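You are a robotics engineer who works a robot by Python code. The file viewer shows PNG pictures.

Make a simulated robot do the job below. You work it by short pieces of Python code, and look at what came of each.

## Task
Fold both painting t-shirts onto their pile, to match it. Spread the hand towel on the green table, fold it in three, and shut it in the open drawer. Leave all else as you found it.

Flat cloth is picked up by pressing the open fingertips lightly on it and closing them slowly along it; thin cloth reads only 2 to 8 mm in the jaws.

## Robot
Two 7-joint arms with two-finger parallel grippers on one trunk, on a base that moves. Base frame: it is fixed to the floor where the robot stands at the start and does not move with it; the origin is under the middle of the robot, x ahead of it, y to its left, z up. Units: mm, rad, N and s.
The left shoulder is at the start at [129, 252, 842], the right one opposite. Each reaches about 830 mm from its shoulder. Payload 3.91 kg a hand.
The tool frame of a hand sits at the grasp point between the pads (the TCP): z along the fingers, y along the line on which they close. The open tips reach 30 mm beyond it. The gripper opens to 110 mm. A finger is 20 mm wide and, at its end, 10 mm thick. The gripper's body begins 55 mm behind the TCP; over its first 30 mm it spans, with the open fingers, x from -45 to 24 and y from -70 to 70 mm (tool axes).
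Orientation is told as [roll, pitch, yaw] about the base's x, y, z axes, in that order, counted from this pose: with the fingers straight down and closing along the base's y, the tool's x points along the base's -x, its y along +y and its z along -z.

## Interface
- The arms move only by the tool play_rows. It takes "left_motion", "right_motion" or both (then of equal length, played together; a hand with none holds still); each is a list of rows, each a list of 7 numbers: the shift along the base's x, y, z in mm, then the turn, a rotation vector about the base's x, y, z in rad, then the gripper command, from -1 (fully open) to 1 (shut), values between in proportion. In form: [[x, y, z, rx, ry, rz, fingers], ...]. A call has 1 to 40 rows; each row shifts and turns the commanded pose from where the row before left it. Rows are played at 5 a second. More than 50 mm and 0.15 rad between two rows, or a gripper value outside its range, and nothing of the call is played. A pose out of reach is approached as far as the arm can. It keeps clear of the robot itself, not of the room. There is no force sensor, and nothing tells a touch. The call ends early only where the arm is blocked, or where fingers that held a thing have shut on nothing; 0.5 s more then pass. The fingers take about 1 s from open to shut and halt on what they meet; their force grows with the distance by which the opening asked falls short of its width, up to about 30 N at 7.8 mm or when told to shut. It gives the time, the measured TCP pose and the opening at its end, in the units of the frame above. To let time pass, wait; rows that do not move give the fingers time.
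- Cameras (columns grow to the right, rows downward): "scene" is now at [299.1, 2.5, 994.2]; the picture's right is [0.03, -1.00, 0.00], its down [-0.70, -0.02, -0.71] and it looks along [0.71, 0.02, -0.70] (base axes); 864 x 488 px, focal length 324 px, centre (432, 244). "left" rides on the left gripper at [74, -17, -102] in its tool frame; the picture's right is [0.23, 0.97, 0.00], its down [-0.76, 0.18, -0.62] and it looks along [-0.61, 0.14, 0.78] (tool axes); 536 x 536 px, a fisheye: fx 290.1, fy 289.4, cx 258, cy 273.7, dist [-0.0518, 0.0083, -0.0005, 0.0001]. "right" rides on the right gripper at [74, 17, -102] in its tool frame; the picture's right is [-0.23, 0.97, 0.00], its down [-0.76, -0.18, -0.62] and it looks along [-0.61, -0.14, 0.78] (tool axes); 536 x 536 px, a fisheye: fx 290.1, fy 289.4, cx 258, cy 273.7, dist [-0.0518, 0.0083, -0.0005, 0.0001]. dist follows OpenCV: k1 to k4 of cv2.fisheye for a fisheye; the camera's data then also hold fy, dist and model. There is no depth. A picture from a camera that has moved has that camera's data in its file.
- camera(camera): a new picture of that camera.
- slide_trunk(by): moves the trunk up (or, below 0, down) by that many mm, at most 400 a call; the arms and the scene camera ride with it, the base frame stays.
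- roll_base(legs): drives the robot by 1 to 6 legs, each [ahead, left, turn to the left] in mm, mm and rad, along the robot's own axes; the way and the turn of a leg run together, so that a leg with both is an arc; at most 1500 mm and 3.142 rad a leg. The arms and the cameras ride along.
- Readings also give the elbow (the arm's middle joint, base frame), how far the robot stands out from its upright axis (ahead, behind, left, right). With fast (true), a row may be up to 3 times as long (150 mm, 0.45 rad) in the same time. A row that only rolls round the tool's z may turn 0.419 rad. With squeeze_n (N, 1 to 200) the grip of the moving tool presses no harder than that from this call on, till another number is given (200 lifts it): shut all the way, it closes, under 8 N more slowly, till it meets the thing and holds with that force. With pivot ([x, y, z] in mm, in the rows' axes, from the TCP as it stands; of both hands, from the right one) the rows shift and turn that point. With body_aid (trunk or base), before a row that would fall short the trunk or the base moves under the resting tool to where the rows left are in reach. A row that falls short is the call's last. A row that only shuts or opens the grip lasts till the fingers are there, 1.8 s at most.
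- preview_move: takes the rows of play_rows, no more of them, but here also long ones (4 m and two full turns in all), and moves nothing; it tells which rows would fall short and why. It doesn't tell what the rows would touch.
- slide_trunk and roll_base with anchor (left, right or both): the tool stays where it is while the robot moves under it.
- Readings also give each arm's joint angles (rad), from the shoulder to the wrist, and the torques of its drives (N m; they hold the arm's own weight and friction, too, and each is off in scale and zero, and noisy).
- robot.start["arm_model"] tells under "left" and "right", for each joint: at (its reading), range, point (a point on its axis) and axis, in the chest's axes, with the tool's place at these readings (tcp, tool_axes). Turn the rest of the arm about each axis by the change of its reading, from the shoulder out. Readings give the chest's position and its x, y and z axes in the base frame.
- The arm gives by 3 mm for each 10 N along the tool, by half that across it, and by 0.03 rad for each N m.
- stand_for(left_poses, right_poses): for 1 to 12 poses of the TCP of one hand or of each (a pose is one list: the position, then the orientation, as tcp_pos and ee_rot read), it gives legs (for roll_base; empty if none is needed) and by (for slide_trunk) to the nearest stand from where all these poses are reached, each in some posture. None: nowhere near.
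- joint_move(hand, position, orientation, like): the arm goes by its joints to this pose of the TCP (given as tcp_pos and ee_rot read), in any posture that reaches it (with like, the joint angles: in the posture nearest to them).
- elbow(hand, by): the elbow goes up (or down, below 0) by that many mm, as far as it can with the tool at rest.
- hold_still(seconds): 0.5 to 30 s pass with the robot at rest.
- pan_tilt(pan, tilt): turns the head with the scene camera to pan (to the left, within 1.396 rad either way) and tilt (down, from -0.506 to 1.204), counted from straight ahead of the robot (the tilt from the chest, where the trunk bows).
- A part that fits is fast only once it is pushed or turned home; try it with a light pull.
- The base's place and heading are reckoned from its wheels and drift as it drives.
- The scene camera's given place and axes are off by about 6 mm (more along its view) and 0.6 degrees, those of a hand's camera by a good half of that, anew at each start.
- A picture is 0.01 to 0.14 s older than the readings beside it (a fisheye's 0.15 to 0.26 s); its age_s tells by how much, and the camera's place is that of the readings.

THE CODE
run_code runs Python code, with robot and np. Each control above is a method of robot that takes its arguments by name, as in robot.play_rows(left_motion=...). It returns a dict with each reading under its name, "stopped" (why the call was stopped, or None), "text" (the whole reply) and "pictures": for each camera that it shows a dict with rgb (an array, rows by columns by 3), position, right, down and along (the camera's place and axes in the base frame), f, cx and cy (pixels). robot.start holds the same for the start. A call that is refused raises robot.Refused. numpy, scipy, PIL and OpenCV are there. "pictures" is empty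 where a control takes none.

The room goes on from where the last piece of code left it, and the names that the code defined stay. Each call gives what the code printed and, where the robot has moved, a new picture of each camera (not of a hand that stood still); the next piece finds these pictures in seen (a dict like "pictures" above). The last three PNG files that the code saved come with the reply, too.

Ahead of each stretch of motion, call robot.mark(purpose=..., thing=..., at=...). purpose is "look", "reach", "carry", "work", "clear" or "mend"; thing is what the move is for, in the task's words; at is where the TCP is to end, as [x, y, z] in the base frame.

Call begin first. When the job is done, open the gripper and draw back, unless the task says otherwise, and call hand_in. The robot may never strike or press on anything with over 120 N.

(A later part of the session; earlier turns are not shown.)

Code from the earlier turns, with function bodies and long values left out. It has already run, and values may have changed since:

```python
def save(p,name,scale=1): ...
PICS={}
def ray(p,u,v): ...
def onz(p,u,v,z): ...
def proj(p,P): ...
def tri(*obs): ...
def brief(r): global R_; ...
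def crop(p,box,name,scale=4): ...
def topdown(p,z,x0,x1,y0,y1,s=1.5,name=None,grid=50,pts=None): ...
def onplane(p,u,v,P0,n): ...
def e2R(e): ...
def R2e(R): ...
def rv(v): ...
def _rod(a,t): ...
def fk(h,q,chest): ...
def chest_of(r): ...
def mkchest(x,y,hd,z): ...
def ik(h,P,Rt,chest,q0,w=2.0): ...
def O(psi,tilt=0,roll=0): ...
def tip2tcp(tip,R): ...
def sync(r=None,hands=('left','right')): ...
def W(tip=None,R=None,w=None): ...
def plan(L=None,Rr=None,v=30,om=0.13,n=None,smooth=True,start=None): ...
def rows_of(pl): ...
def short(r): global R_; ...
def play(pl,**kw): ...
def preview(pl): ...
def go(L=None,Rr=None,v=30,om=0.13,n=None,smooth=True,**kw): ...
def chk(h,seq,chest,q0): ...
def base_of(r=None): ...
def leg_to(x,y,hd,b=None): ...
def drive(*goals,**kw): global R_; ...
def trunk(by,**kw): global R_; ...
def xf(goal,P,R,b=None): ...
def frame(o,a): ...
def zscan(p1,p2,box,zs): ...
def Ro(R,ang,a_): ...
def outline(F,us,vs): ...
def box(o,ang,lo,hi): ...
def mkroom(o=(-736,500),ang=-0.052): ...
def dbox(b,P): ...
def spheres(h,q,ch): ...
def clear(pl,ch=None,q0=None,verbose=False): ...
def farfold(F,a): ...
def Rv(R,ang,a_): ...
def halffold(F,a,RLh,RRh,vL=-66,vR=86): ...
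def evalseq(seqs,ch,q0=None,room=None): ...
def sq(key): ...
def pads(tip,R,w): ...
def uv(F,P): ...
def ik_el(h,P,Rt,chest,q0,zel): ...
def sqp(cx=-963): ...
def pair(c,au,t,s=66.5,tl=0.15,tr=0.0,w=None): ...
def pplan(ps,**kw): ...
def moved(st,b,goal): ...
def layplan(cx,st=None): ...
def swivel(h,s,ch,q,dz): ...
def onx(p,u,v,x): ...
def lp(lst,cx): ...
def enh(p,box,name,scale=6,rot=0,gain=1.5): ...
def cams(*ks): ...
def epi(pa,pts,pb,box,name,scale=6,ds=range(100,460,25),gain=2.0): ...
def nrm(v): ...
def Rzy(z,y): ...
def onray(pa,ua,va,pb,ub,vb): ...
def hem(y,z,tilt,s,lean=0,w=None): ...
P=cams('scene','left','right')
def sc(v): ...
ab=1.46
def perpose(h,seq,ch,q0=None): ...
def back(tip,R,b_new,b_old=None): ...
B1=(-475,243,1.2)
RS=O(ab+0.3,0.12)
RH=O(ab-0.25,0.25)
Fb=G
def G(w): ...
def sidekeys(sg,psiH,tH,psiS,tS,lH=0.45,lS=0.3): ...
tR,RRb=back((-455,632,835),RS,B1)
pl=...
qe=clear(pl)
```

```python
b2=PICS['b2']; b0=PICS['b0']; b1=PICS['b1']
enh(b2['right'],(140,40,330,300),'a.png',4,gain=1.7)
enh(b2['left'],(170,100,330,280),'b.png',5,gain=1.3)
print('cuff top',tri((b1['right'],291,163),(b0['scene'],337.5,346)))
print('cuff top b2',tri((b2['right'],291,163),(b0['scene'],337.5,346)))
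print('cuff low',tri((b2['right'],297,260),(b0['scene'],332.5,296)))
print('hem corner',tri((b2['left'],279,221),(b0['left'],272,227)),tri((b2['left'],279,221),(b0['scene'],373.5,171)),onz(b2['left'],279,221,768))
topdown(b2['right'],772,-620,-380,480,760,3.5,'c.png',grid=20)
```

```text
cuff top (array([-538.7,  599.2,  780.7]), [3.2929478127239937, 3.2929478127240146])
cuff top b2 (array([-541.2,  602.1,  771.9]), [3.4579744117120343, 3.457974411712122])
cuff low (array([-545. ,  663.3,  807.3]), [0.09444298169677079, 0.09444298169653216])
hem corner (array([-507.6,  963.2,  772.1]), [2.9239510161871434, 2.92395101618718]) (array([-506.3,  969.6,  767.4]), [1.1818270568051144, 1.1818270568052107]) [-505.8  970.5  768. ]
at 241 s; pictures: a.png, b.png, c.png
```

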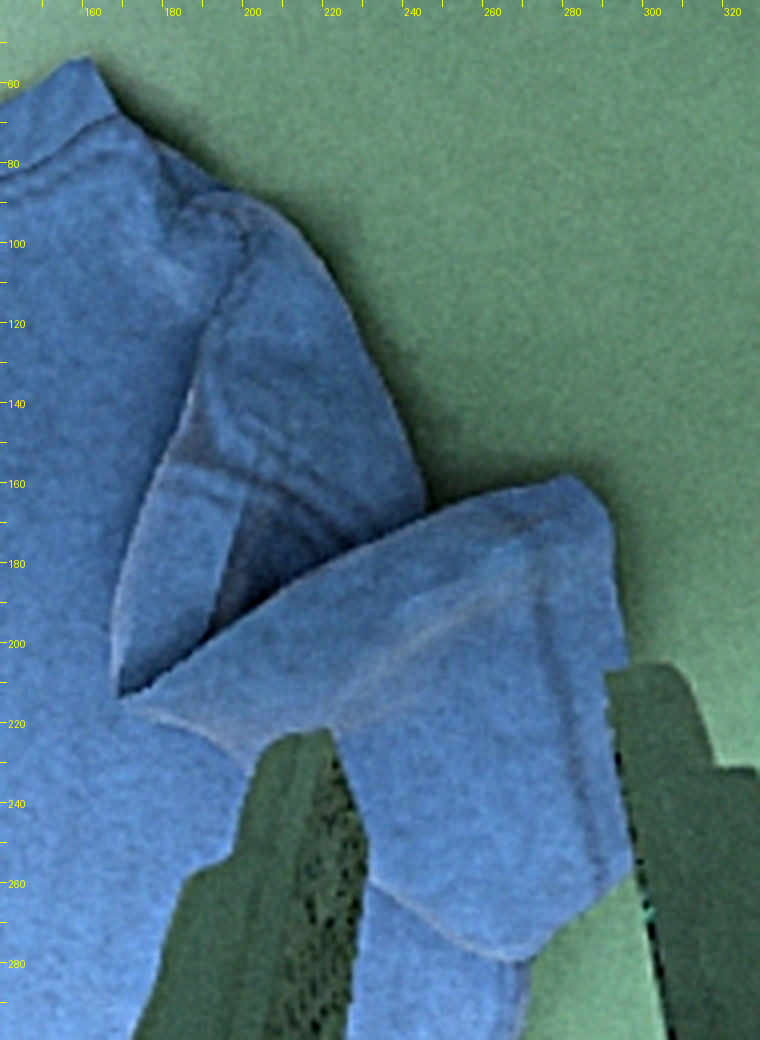

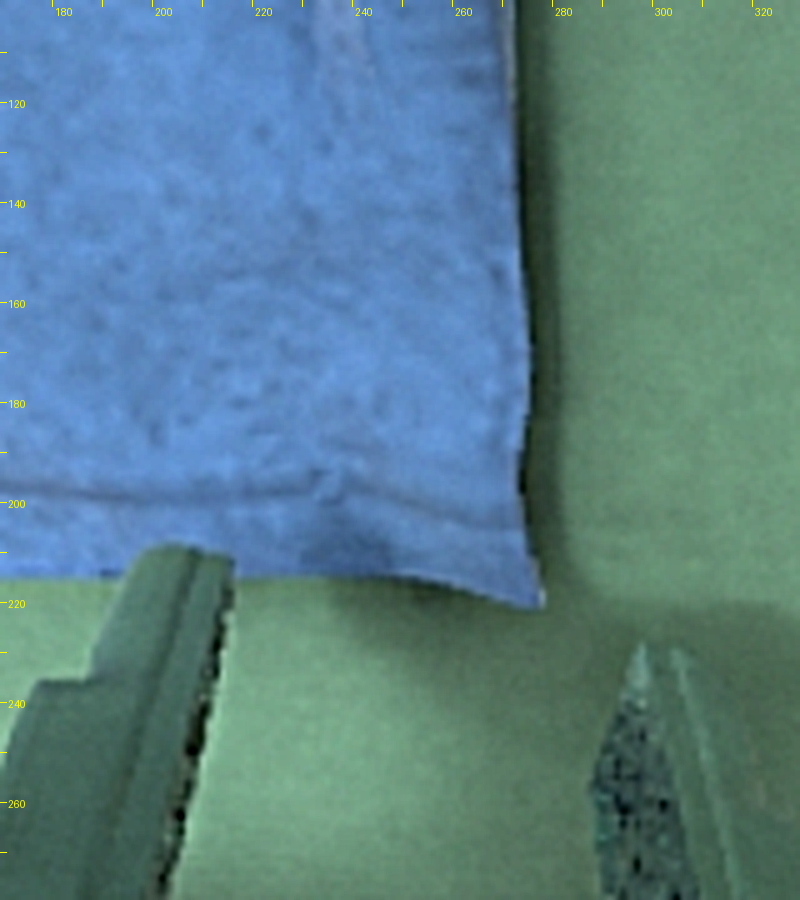

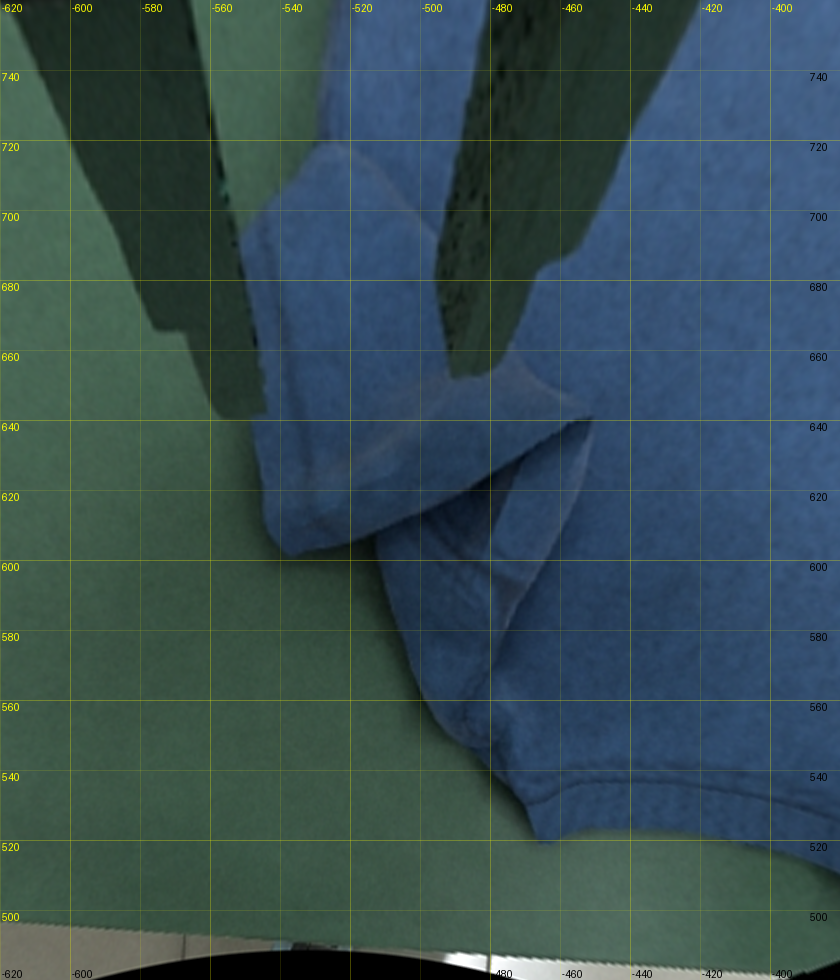

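```python
RH=O(ab-0.18,0.17); RS=O(1.68,0.05)
tH=np.array([-495.,947,764.3]); tS=np.array([-538.,621,763.8])
pl=plan([W(tH+[0,0,14],RH,40),W(tH,RH,40)],[W(tS+[1,0,26],RS,33),W(tS,RS,33)],v=[25,10],om=0.1)
clear(pl); rr=preview(pl)
if 'every row' in rr['text']:
    robot.mark(purpose='reach',thing='blue painting t-shirt: left hem corner and left cuff',at=list(tS+[0,0,30]))
    play(pl)
```

```text
left ik err 0.0 end q [1.57, 0.56, -0.99, 1.26, 0.96, -1.54, 0.62] elbow [-732.  702.  962.] {'shelf': (52, 'fore', 0)}
right ik err 0.0 end q [1.69, -0.33, -1.59, 1.44, 1.13, -1.61, 1.28] elbow [-239.  528.  977.] {}
arm-arm (68, 'upper', 'wrist', 2)
preview(5 rows): right hand would fall short: row 2 (row 2: the arm would meet the robot's body; short by 13.0 mm and 0.035 rad; no clear posture reaches the last pose from here; it does with the base 71.0 mm ahead and 71.0 to the left; it does with the tool turned by [-0.209, 0.157, 0.017] rad about the base axes; with body_aid the robot looks for a place from which the rows are in reach)
at 241 s; pictures: scene
```

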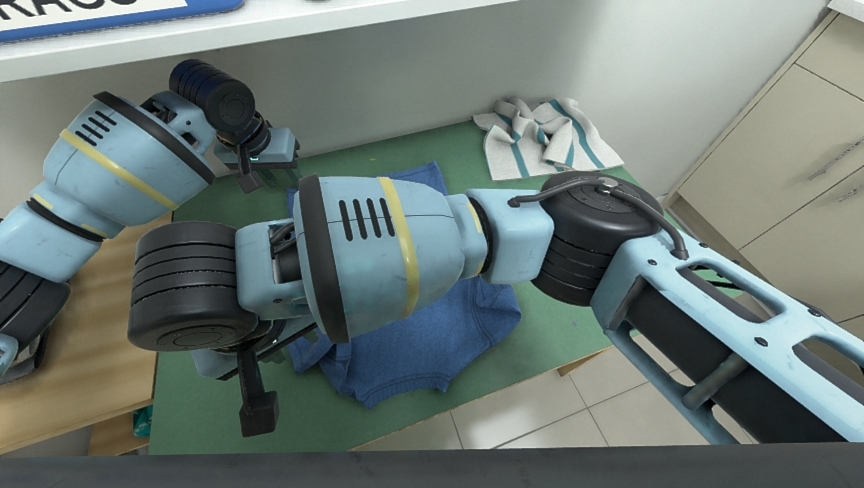

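```python
for tl,ln in [(-0.1,0),(-0.2,0),(-0.1,0.06),(-0.2,0.06),(-0.3,0.0),(-0.2,0.12),(0,0.12),(-0.3,0.08)]:
    RS=Ro(O(1.68,tl),ln,1.68)
    pl=plan(None,[W(tS+[1,0,26],RS,33),W(tS,RS,33)],v=[25,10],om=0.1)
    print(tl,ln,end=' '); rr=preview(pl)
```

```text
-0.1 0 preview(6 rows): right hand would fall short: row 2, 3 (row 2: the arm would meet the robot's body; short by 13.0 mm and 0.07 rad; no clear posture reaches the last pose from here; it does with the base 71.0 mm ahead and 71.0 to the left; it does with the tool turned by [-0.035, 0.262, -0.035] rad about the base axes; with body_aid the robot looks for a place from which the rows are in reach)
-0.2 0 preview(7 rows): right hand would fall short: row 2, 3, 4 (row 2: the arm would meet the robot's body; short by 10.0 mm and 0.07 rad; no clear posture reaches the last pose from here; it does with the base 71.0 mm ahead and 71.0 to the left; it does with the tool turned by [-0.035, 0.262, -0.052] rad about the base axes; with body_aid the robot looks for a place from which the rows are in reach)
-0.1 0.06 preview(6 rows): right hand would fall short: row 2, 3 (row 2: the arm would meet the robot's body; short by 3.0 mm and 0.017 rad; no clear posture reaches the last pose from here; it does with the base 71.0 mm ahead and 71.0 to the left; it does with the tool turned by [-0.209, 0.157, 0.0] rad about the base axes; with body_aid the robot looks for a place from which the rows are in reach)
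-0.2 0.06 preview(7 rows): right hand would fall short: row 2, 3, 4 (row 2: the arm would meet the robot's body; short by 3.0 mm and 0.017 rad; no clear posture reaches the last pose from here; it does with the base 71.0 mm ahead and 71.0 to the left; it does with the tool turned by [-0.035, 0.262, -0.052] rad about the base axes; with body_aid the robot looks for a place from which the rows are in reach)
-0.3 0.0 preview(8 rows): right hand would fall short: row 2, 3, 4, 5 (row 2: the arm would meet the robot's body; short by 7.0 mm and 0.052 rad; no clear posture reaches the last pose from here; it does with the base 71.0 mm ahead and 71.0 to the left; it does with the tool turned by [-0.035, 0.244, -0.07] rad about the base axes; with body_aid the robot looks for a place from which the rows are in reach)
-0.2 0.12 preview(7 rows): right hand would fall short: row 3, 4 (row 3: the arm would meet the robot's body; short by 4.0 mm and 0.035 rad; no clear posture reaches the last pose from here; it does with the base 71.0 mm ahead and 71.0 to the left; it does with the tool turned by [-0.209, 0.157, -0.017] rad about the base axes; with body_aid the robot looks for a place from which the rows are in reach)
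0 0.12 preview(5 rows): every row is in reach
-0.3 0.08 preview(8 rows): right hand would fall short: row 3, 4, 5 (row 3: the arm would meet the robot's body; short by 10.0 mm and 0.087 rad; no clear posture reaches the last pose from here; it does with the base 71.0 mm ahead and 71.0 to the left; it does with the tool turned by [-0.035, 0.244, -0.07] rad about the base axes; with body_aid the robot looks for a place from which the rows are in reach)
at 241 s; pictures: scene
```

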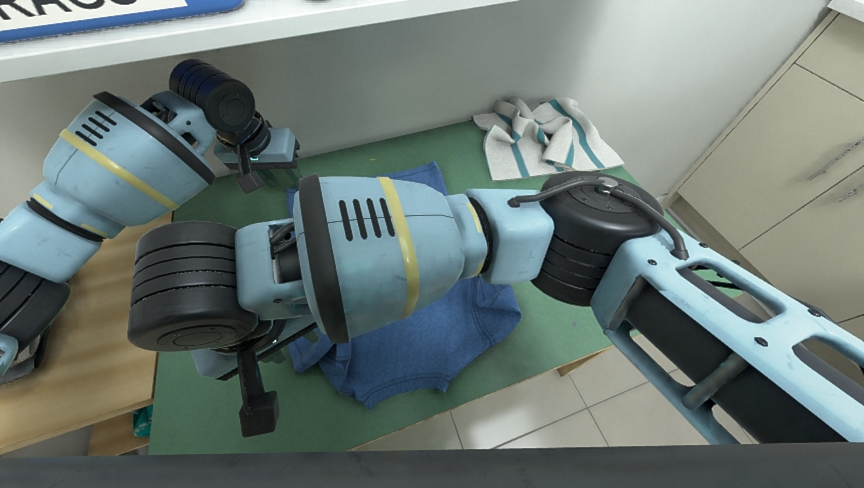

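```python
RS=O(1.68,0.0)
hq,sq_=sidekeys(1,-0.25,0.25,0.22,0.0,lH=0.4)
ch=mkchest(-515,241,1.195,1107); print(perpose('left',hq,ch),evalseq({'left':hq,'right':sq_},ch)[:4])
robot.mark(purpose='reach',thing='blue painting t-shirt: left hem corner and left cuff',at=list(tS+[0,0,30]))
drive((-515,241,1.195),anchor='both')
for ln in (0,0.03,0.06):
    RS=Ro(O(1.68,0.0),ln,1.68)
    pl=plan([W(tH+[0,0,14],RH,40),W(tH,RH,40)],[W(tS+[1,0,26],RS,33),W(tS+[0,0,ln*15],RS,33)],v=[25,10],om=0.1)
    rr=preview(pl)
    if 'every row' in rr['text']:
        print('lean',ln); play(pl); break
```

```text
[(0, 6, 0.55, 962), (0, 6, 0.36, 992), (0, 6, 0.35, 1006), (1, 2, 0.15, 1038)] (np.float64(1.0), np.float64(0.15), 35, 76)
t=242.5
  left tip [-496.4  951.2  795.3] open 41.2 err [ 0.1 -1.4  0.2] rot 0.005 elbow [-753.  706.  971.] q [1.61, 0.52, -0.99, 1.29, 0.93, -1.53, 0.6]
  right tip [-518.6  615.6  832.4] open 34.6 err [-0.7 -2.5  0.4] rot 0.003 elbow [-213.  535. 1005.] q [1.8, -0.16, -1.48, 1.74, 1.18, -1.72, 1.28] 
  base [-514.0, 241.7, 1.198] chest [-491.7, 291.4, 1107.0]
preview(5 rows): every row is in reach
lean 0
t=243.8
  left tip [-494.1  945.2  765.3] open 41.2 err [ 1.1 -1.9  1. ] rot 0.006 elbow [-735.  704.  963.] q [1.59, 0.46, -1.0, 1.18, 0.92, -1.54, 0.63]
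  right tip [-538.2  618.6  767.2] open 34.6 err [-0.4 -2.5  3.4] rot 0.009 elbow [-245.  526.  972.] q [1.69, -0.24, -1.55, 1.51, 1.16, -1.66, 1.25] 
  base [-514.1, 241.7, 1.198] chest [-491.5, 290.9, 1107.1] left joints allow a turn about the tool's z of: [3.665, -2.793] right joints allow a turn about the tool's z of: [1.92, -4.189]
at 244 s; pictures: scene, right, left
```

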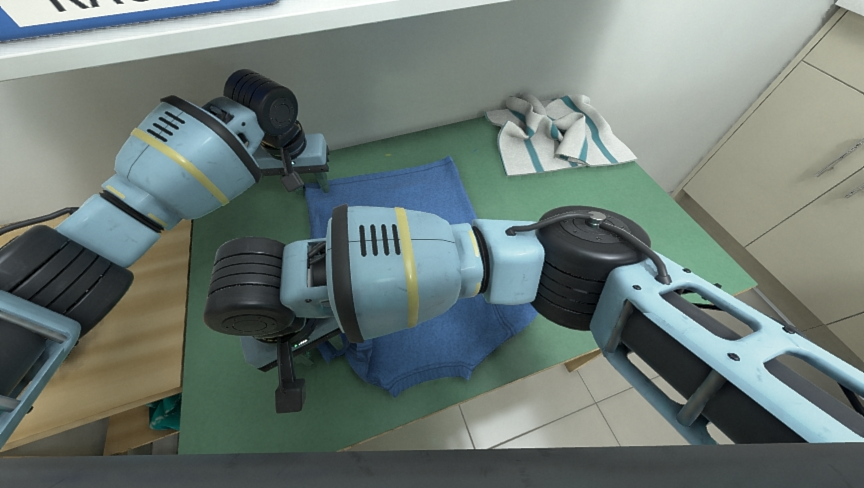

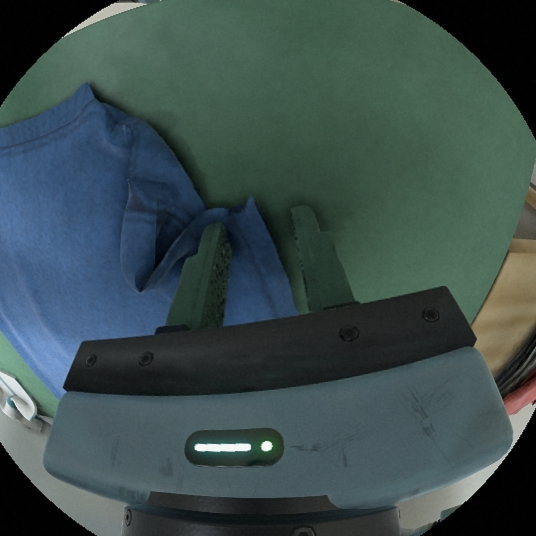

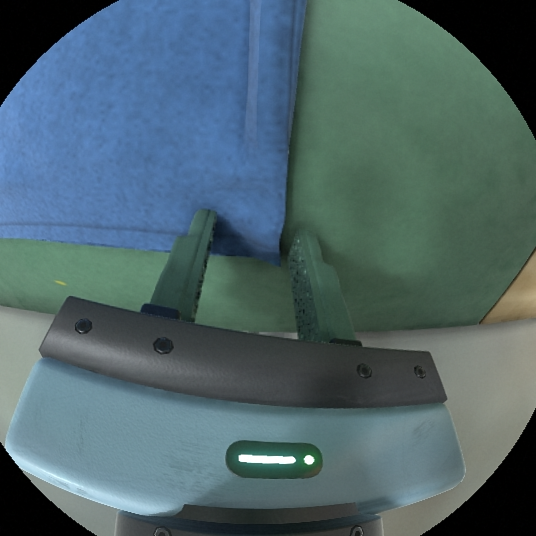

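```python
cH=RH[:,1]*np.array([1,1,0]); cH/=np.linalg.norm(cH)   # points to the outer side (left)
print(cH)
tH2=tH-cH*9+[0,0,-0.5]; tS2=tS+[0,0,-0.3]
robot.mark(purpose='reach',thing='blue painting t-shirt: pinch left hem corner and left cuff',at=list(tS2+[0,0,30]))
r=go([W(tH-cH*6+[0,0,-0.5],RH,14),W(tH2,RH,0),W()],[W(tS2,RS,14),W(tS2,RS,0),W()],n=[5,1,1],smooth=False)
```

```text
[-1.   0.3  0. ]
t=245.6
  left tip [-486.5  943.2  764.8] open 4.0 err [-0.1 -1.4  0.9] rot 0.006 elbow [-729.  705.  962.] q [1.59, 0.44, -1.0, 1.17, 0.92, -1.55, 0.64]
  right tip [-538.   618.9  767.2] open 4.0 err [-0.2 -2.3  3.7] rot 0.012 elbow [-245.  526.  972.] q [1.69, -0.24, -1.55, 1.51, 1.16, -1.66, 1.25] 
  base [-514.1, 241.7, 1.198] chest [-491.5, 291.0, 1107.1] left joints allow a turn about the tool's z of: [3.665, -2.618] right joints allow a turn about the tool's z of: [1.92, -4.189]
at 246 s; pictures: scene, right, left
```

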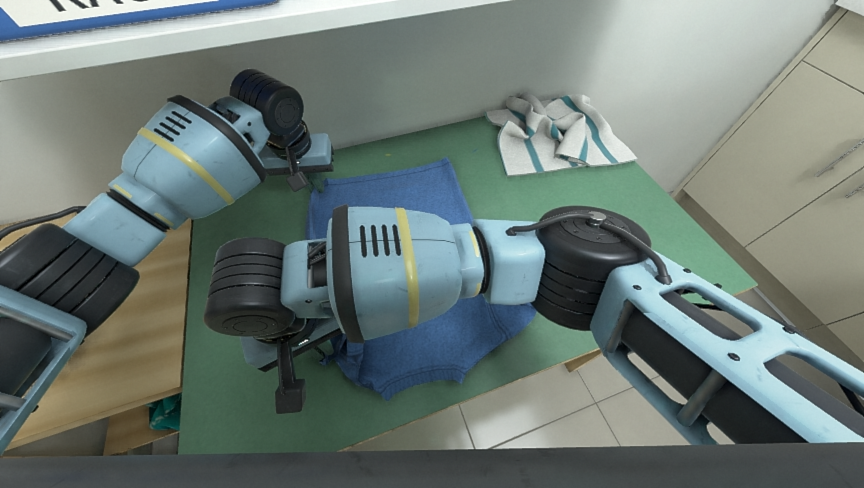

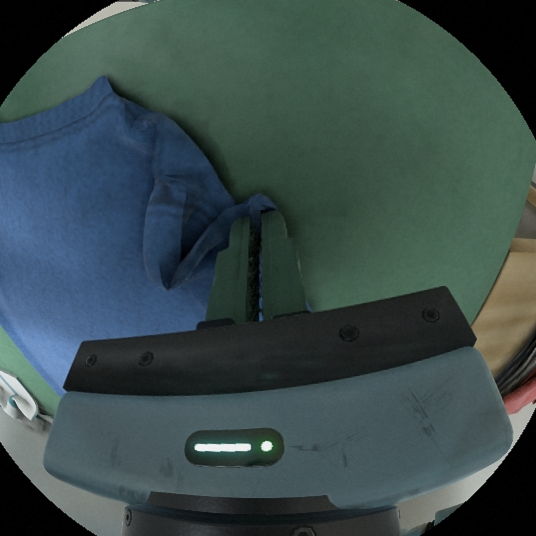

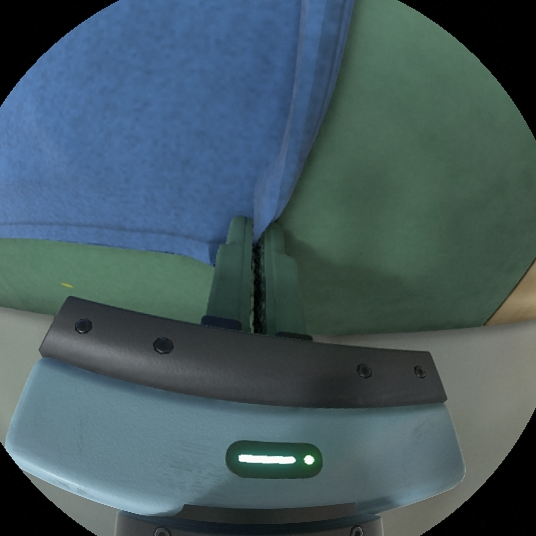

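```python
RH2=O(ab-0.2,0.25); RS2=O(1.62,0.03)
L1=[W(Fb(423,121,780),Ro(RH2,0.1,ab)),W(Fb(424,111,793),Ro(RH2,0.2,ab)),W(Fb(425,96,800),Ro(RH2,0.3,ab))]
R1=[W(Fb(100,140,800),Ro(RS2,0.05,ab)),W(Fb(104,128,850),Ro(RS2,0.14,ab)),W(Fb(108,92,888),Ro(RS2,0.22,ab))]
print(uv(Fb,tS2),uv(Fb,tH2))
pl=plan(L1,R1,v=24); clear(pl); rr=preview(pl)
if 'every row' in rr['text']:
    robot.mark(purpose='work',thing='blue painting t-shirt: fold left side in',at=list(Fb(112,-50,820)))
    play(pl)
```

```text
[ 95.9 141.5] [423.1 125.9]
left ik err 0.0 end q [1.73, 0.27, -1.15, 1.06, 0.76, -1.71, 0.67] elbow [-665.  711.  992.] {'shelf': (40, 'fore', 7)}
right ik err 0.0 end q [1.77, -0.0, -1.26, 1.81, 1.31, -1.71, 1.3] elbow [-163.  523. 1000.] {}
arm-arm (67, 'upper', 'body', 4)
preview(8 rows): every row is in reach
t=247.8
  left tip [-456.5  942.2  800.5] open 4.0 err [-0.  -0.9  0.5] rot 0.006 elbow [-665.  711.  991.] q [1.73, 0.27, -1.14, 1.06, 0.75, -1.72, 0.67]
  right tip [-488.   625.   887.9] open 4.0 err [-0.6 -2.5 -0. ] rot 0.004 elbow [-163.  524. 1000.] q [1.77, -0.01, -1.26, 1.82, 1.31, -1.71, 1.31] 
  base [-514.1, 241.7, 1.198] chest [-491.6, 291.4, 1107.1] left joints allow a turn about the tool's z of: [3.84, -2.793] right joints allow a turn about the tool's z of: [1.745, -4.363]
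at 248 s; pictures: scene, right, left
```

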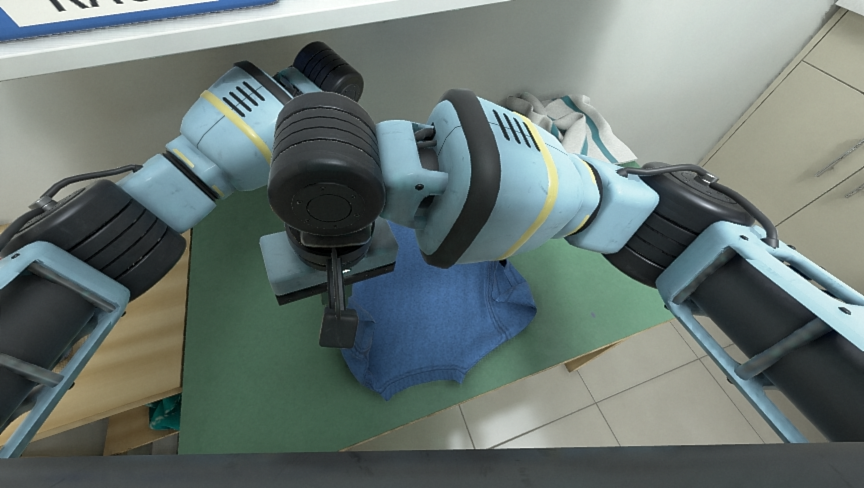

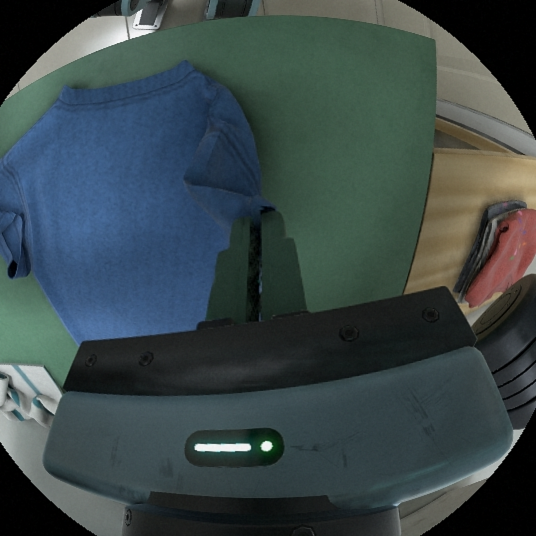

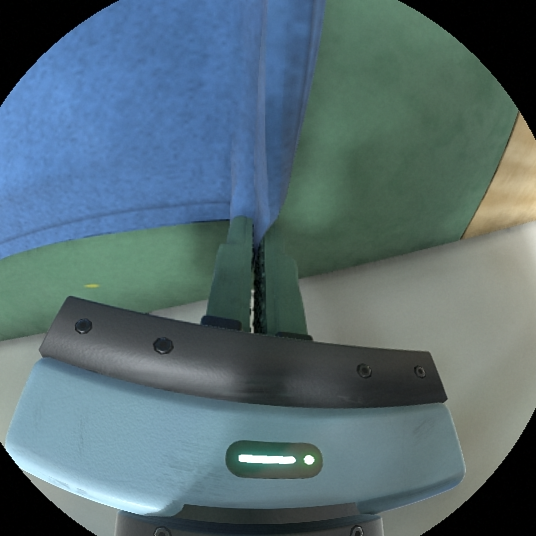

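```python
b3=PICS['b3']=cams()
ln=[Fb(u,v,767)[:2] for u in (0,100,200,300,440) for v in (0,87,-87)]
topdown(b3['right'],767,-620,-150,450,850,2.2,'a.png',grid=25,pts=ln)
topdown(b3['scene'],767,-620,-150,450,850,2.2,'b.png',grid=25,pts=ln)
topdown(b3['left'],767,-620,-150,700,1050,2.2,'c.png',grid=25,pts=ln)
```

```text
at 248 s; pictures: a.png, b.png, c.png
```

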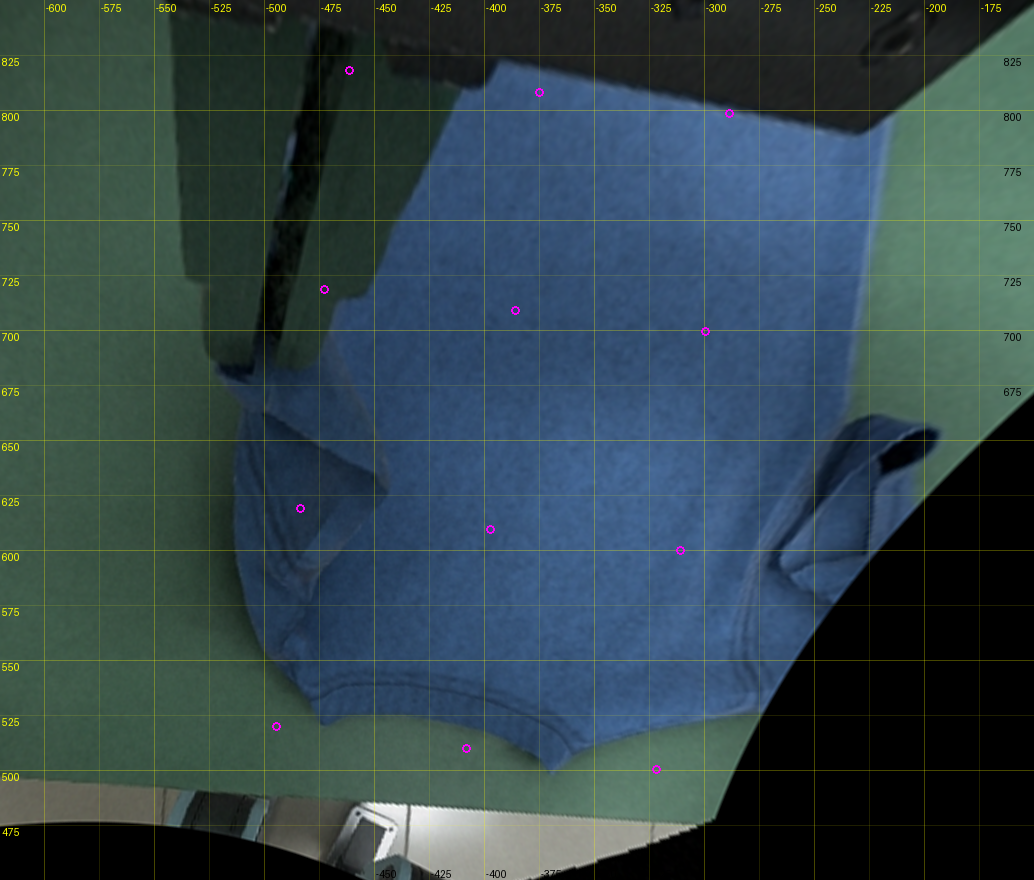

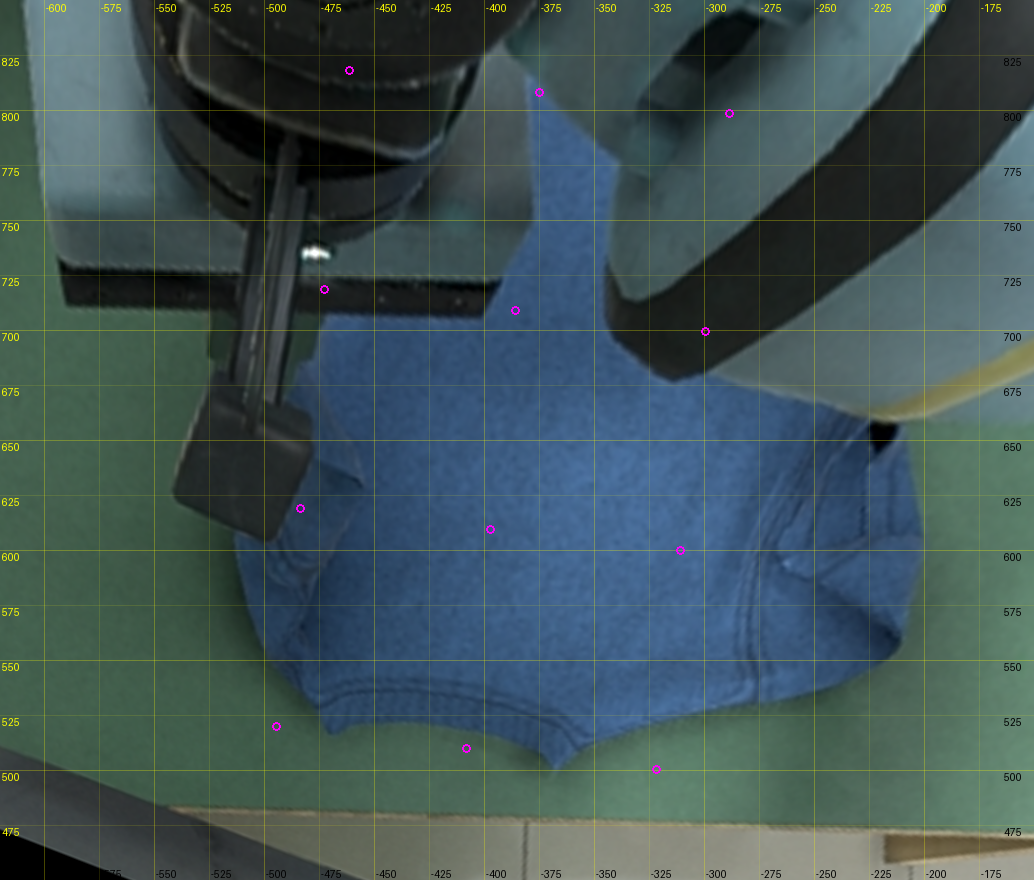

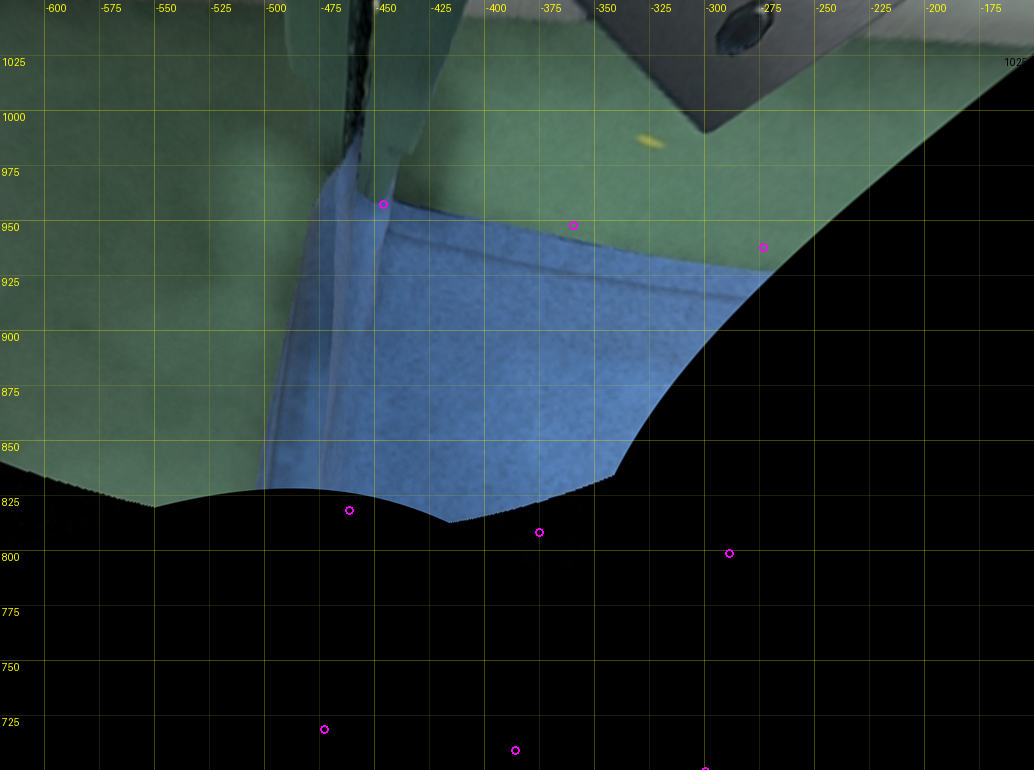

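```python
ab=1.45; Fb=frame((-420,510),ab)
print(uv(Fb,(-456.5,942.2,0)),uv(Fb,(-488,625,0)))
L1=[W(Fb(425,76,799),Ro(RH2,0.37,ab)),W(Fb(425,64,794),Ro(RH2,0.43,ab)),W(Fb(425,55,786),Ro(RH2,0.48,ab))]
RS3=O(1.75,0.03)
R1=[W(Fb(110,30,880),Ro(O(1.66,0.03),0.32,ab)),W(Fb(111,-22,838),Ro(O(1.7,0.03),0.42,ab)),W(Fb(111,-48,791),Ro(RS3,0.48,ab))]
pl=plan(L1,R1,v=24); clear(pl); rr=preview(pl)
if 'every row' in rr['text']:
    robot.mark(purpose='work',thing='blue painting t-shirt: fold left side in',at=list(Fb(111,-60,818)))
    play(pl)
    b4=PICS['b4']=cams()
    ln=[Fb(u,v,767)[:2] for u in (0,100,200,300,440) for v in (0,87,-87)]
    topdown(b4['scene'],767,-620,-150,450,1020,1.8,'b.png',grid=25,pts=ln)
```

```text
[424.7  88.3] [106.   81.4]
left ik err 0.0 end q [1.78, 0.03, -1.25, 0.73, 0.67, -1.71, 0.63] elbow [-588.  691. 1004.] {'shelf': (41, 'fore', 0), 'table': (68, 'body', 8)}
right ik err 0.0 end q [1.45, 0.52, -1.19, 2.0, 1.29, -1.37, 0.78] elbow [-28. 397. 925.] {}
arm-arm (79, 'fore', 'body', 0)
preview(9 rows): every row is in reach
t=250.5
  left tip [-423.6  937.1  786.2] open 4.0 err [-0.3 -1.6  0.2] rot 0.007 elbow [-592.  692. 1002.] q [1.77, 0.04, -1.24, 0.75, 0.66, -1.71, 0.64]
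  right tip [-359.1  612.   791.5] open 3.6 err [-0.1 -2.6  0.5] rot 0.005 elbow [-27. 396. 926.] q [1.45, 0.53, -1.19, 2.02, 1.28, -1.36, 0.78] 
  base [-514.1, 241.7, 1.198] chest [-491.4, 291.3, 1107.8] left joints allow a turn about the tool's z of: [3.665, -2.618] right joints allow a turn about the tool's z of: [2.443, -3.84]
at 250 s; pictures: scene, right, left, b.png
```

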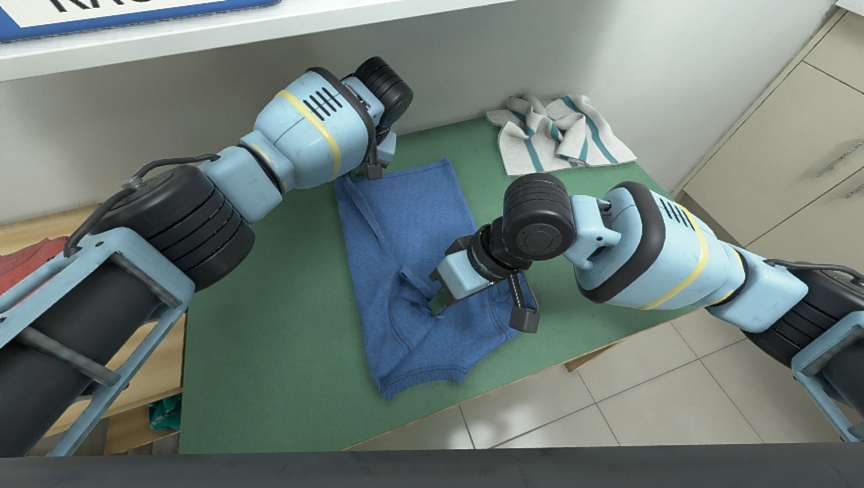

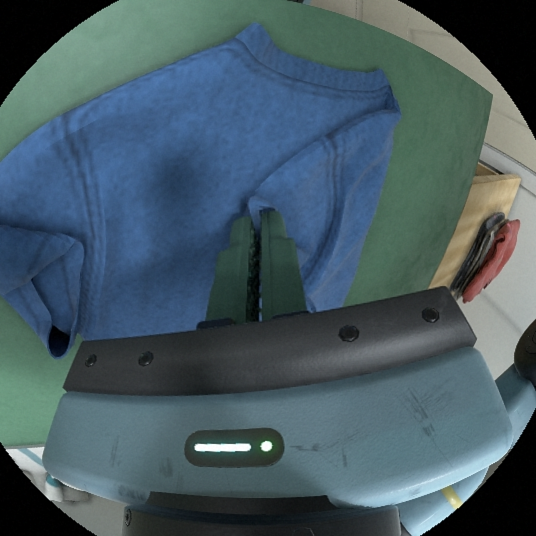

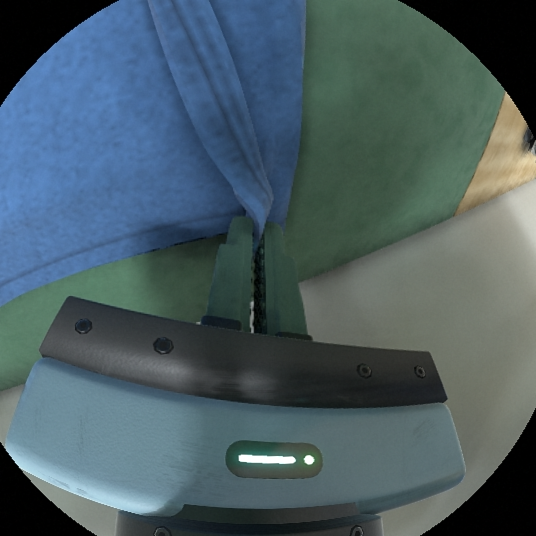

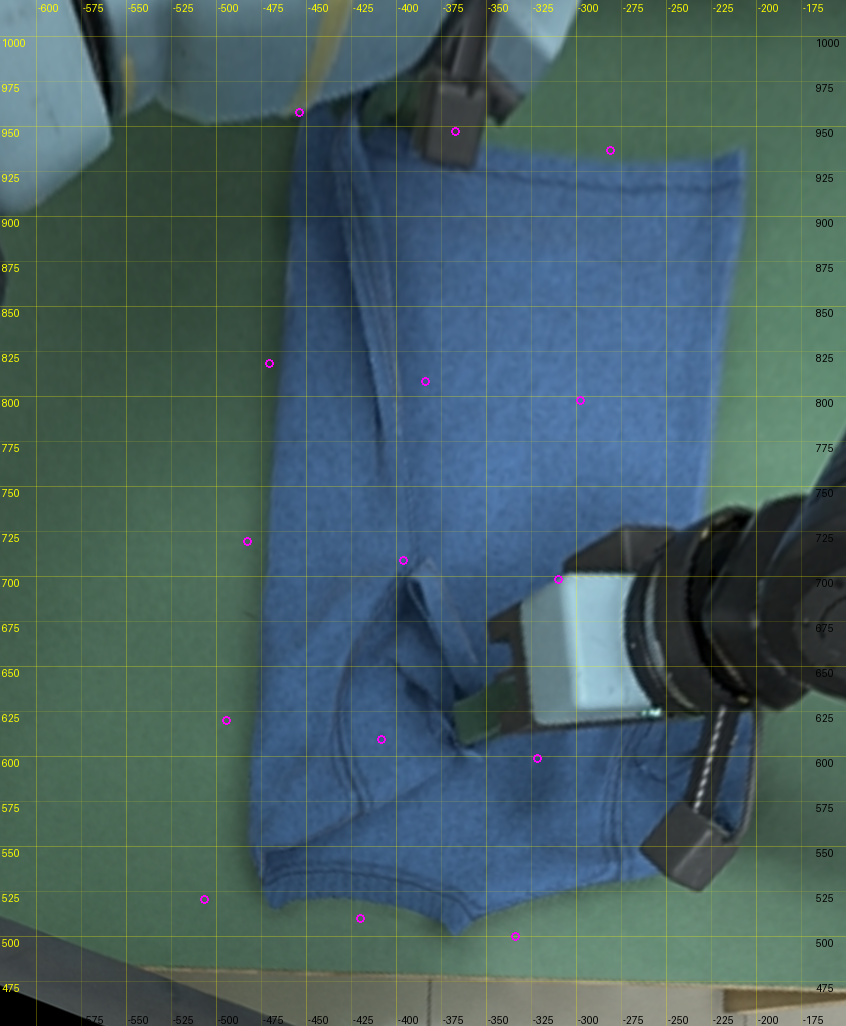

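```python
R1=[W(Fb(108,-22,828),Ro(O(1.72,0.03),0.42,ab)),W(Fb(103,25,852),Ro(O(1.7,0.03),0.32,ab)),W(Fb(100,58,850),Ro(O(1.7,0.03),0.28,ab))]
pl=plan(None,R1,v=28); clear(pl); rr=preview(pl)
if 'every row' in rr['text']:
    robot.mark(purpose='mend',thing='blue painting t-shirt: left fold came too far in',at=list(Fb(100,-20,818)))
    play(pl)
    b4=PICS['b4']=cams()
    topdown(b4['scene'],767,-620,-150,450,1020,1.6,'b.png',grid=25,pts=ln)
    topdown(b4['right'],767,-620,-150,450,850,1.6,'c.png',grid=25,pts=ln)
```

```text
left ik err 0.0 end q [1.77, 0.04, -1.24, 0.75, 0.66, -1.71, 0.64] elbow [-592.  692. 1002.] {'shelf': (53, 'fore', 0), 'table': (68, 'body', 0)}
right ik err 0.0 end q [1.67, 0.12, -1.29, 1.92, 1.24, -1.62, 1.18] elbow [-129.  499.  968.] {}
arm-arm (45, 'elbow', 'body', 5)
preview(6 rows): every row is in reach
t=252.1
  left tip [-423.8  937.1  786. ] open 4.0 err [-0.6 -1.5  0.1] rot 0.007 elbow [-592.  692. 1001.] q [1.77, 0.04, -1.24, 0.76, 0.66, -1.71, 0.64]
  right tip [-465.8  613.1  850.3] open 3.6 err [-0.4 -3.2  0.3] rot 0.004 elbow [-128.  499.  968.] q [1.67, 0.12, -1.29, 1.93, 1.24, -1.62, 1.2] 
  base [-514.1, 241.7, 1.198] chest [-491.8, 291.6, 1107.4] right joints allow a turn about the tool's z of: [1.92, -4.189]
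at 252 s; pictures: scene, right, b.png, c.png
```

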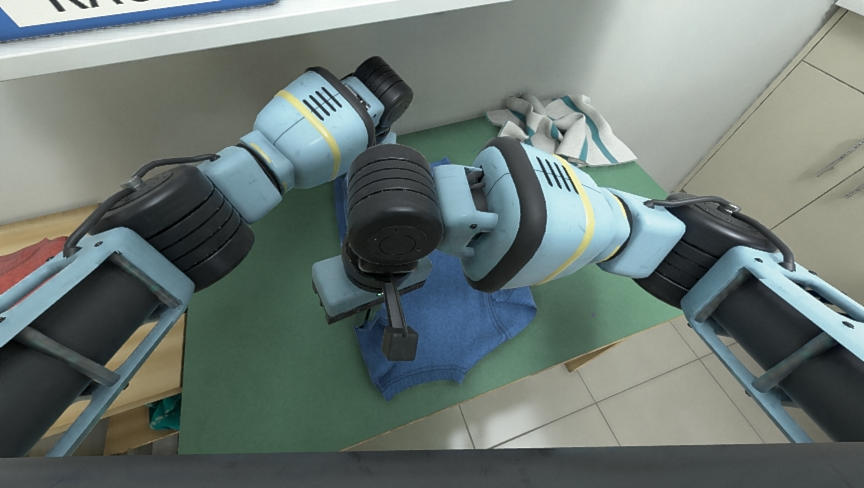

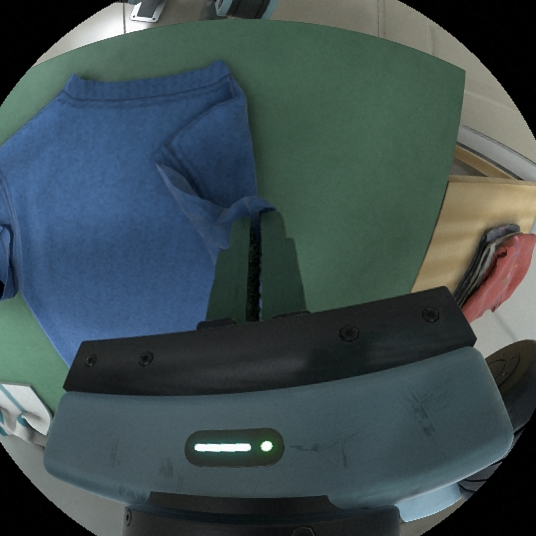

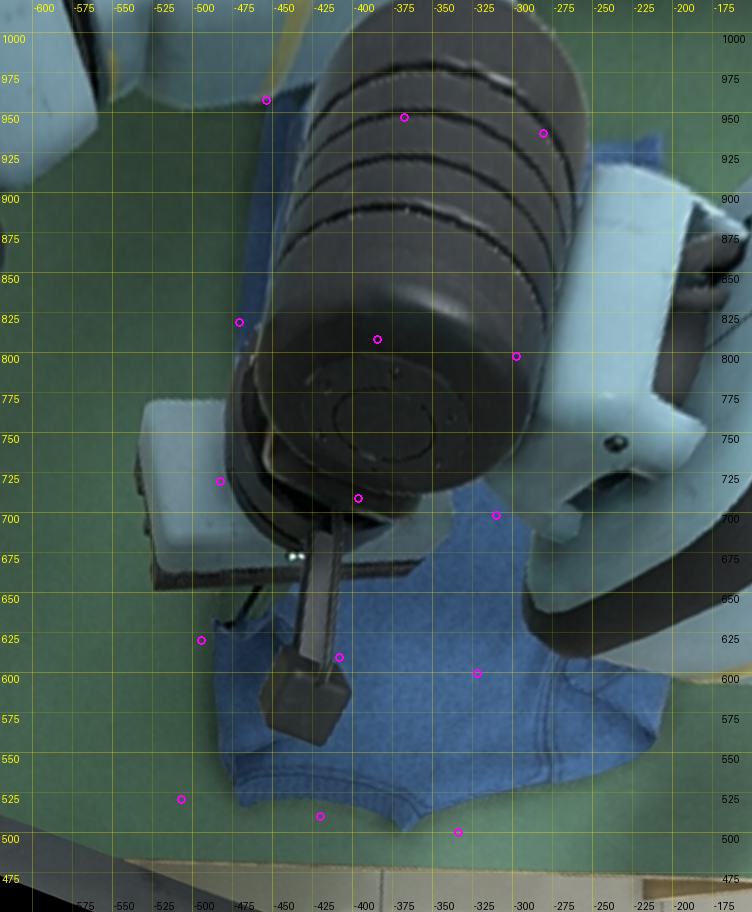

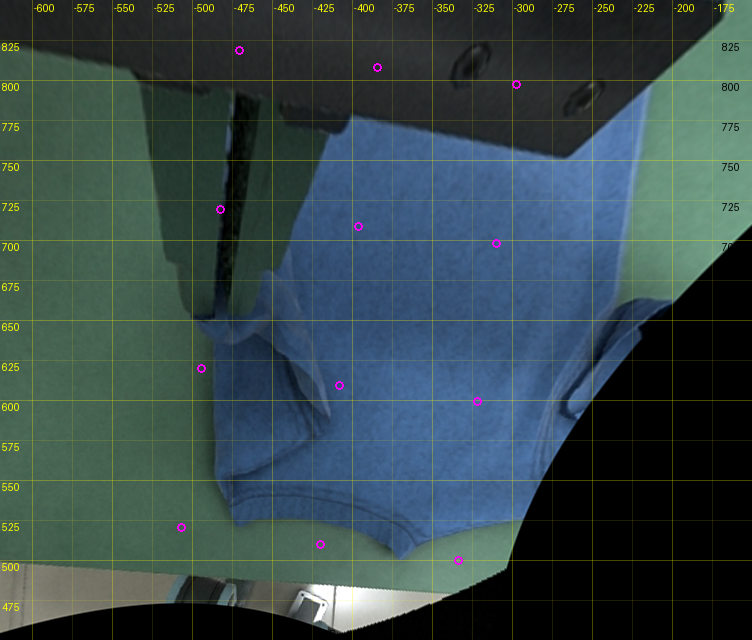

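```python
RS4=O(1.7,0.03)
R1=[W(Fb(98,85,880),Ro(RS4,0.24,ab)),W(Fb(96,108,888),Ro(RS4,0.2,ab))]
pl=plan(None,R1,v=24); clear(pl); rr=preview(pl)
if 'every row' in rr['text']:
    play(pl)
    b4=PICS['b4']=cams()
    topdown(b4['right'],767,-620,-150,450,850,1.8,'c.png',grid=25,pts=ln)
```

```text
left ik err 0.0 end q [1.77, 0.04, -1.24, 0.76, 0.66, -1.71, 0.64] elbow [-592.  692. 1001.] {'shelf': (53, 'fore', 0), 'table': (69, 'body', 3)}
right ik err 0.0 end q [1.78, -0.08, -1.29, 1.79, 1.29, -1.72, 1.28] elbow [-189.  531. 1003.] {}
arm-arm (-2, 'elbow', 'body', 3)
preview(4 rows): every row is in reach
t=253.8
  left tip [-423.6  937.   786.2] open 4.0 err [-0.3 -1.6  0.2] rot 0.005 elbow [-592.  692. 1001.] q [1.77, 0.04, -1.24, 0.76, 0.67, -1.72, 0.64]
  right tip [-516.6  616.1  888.6] open 3.6 err [-1.1 -2.3  0.7] rot 0.006 elbow [-191.  531. 1002.] q [1.77, -0.09, -1.29, 1.79, 1.29, -1.73, 1.28] 
  base [-514.1, 241.7, 1.198] chest [-491.4, 291.5, 1107.4] right joints allow a turn about the tool's z of: [0.175, -1.571]
at 254 s; pictures: scene, right, c.png
```

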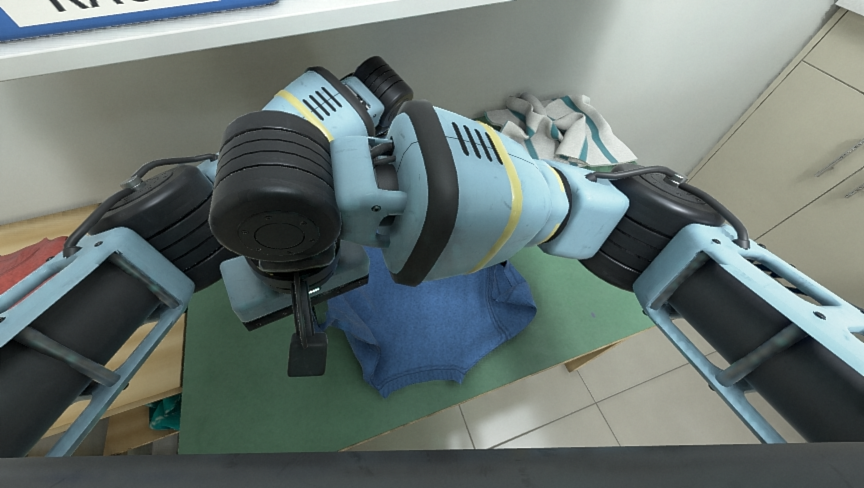

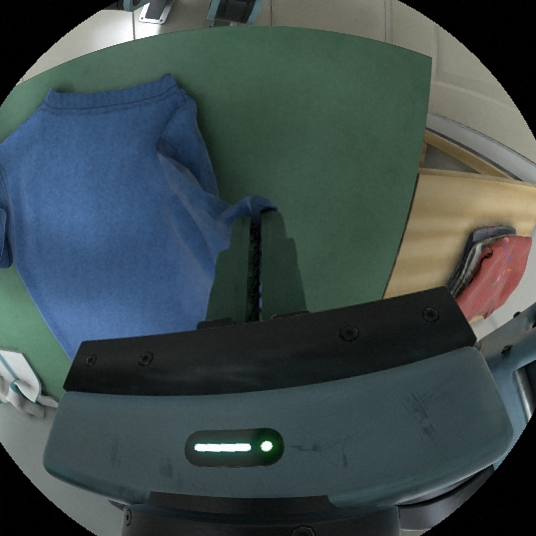

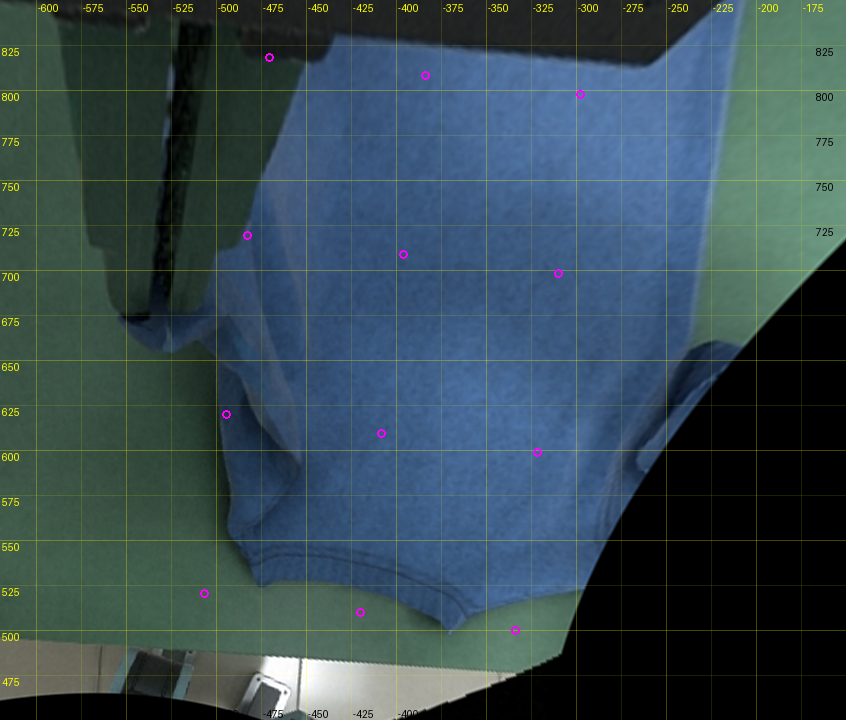

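```python
R1=[W(Fb(96,75,868),Ro(RS4,0.27,ab)),W(Fb(98,25,826),Ro(RS4,0.38,ab)),W(Fb(100,-16,790),Ro(RS3,0.48,ab))]
pl=plan(None,R1,v=24); clear(pl); rr=preview(pl)
if 'every row' in rr['text']:
    robot.mark(purpose='work',thing='blue painting t-shirt: fold left side in',at=list(Fb(100,-28,817)))
    play(pl)
    b4=PICS['b4']=cams()
    topdown(b4['scene'],767,-620,-150,450,1020,1.8,'b.png',grid=25,pts=ln)
```

```text
left ik err 0.0 end q [1.77, 0.04, -1.24, 0.76, 0.66, -1.72, 0.64] elbow [-592.  692. 1001.] {'shelf': (53, 'fore', 0), 'table': (69, 'body', 7)}
right ik err 0.0 end q [1.46, 0.46, -1.24, 2.02, 1.23, -1.36, 0.87] elbow [-44. 413. 922.] {}
arm-arm (12, 'elbow', 'body', 0)
preview(8 rows): every row is in reach
t=255.9
  left tip [-423.5  937.1  786.5] open 4.0 err [ 0.1 -1.4  0.5] rot 0.006 elbow [-588.  691. 1003.] q [1.78, 0.03, -1.24, 0.73, 0.66, -1.71, 0.62]
  right tip [-392.   604.8  790.5] open 3.6 err [ 0.1 -2.7  0.5] rot 0.004 elbow [-43. 411. 924.] q [1.47, 0.46, -1.25, 2.03, 1.23, -1.35, 0.87] 
  base [-514.1, 241.7, 1.198] chest [-491.2, 291.3, 1108.0] right joints allow a turn about the tool's z of: [2.443, -4.014]
at 256 s; pictures: scene, right, b.png
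```

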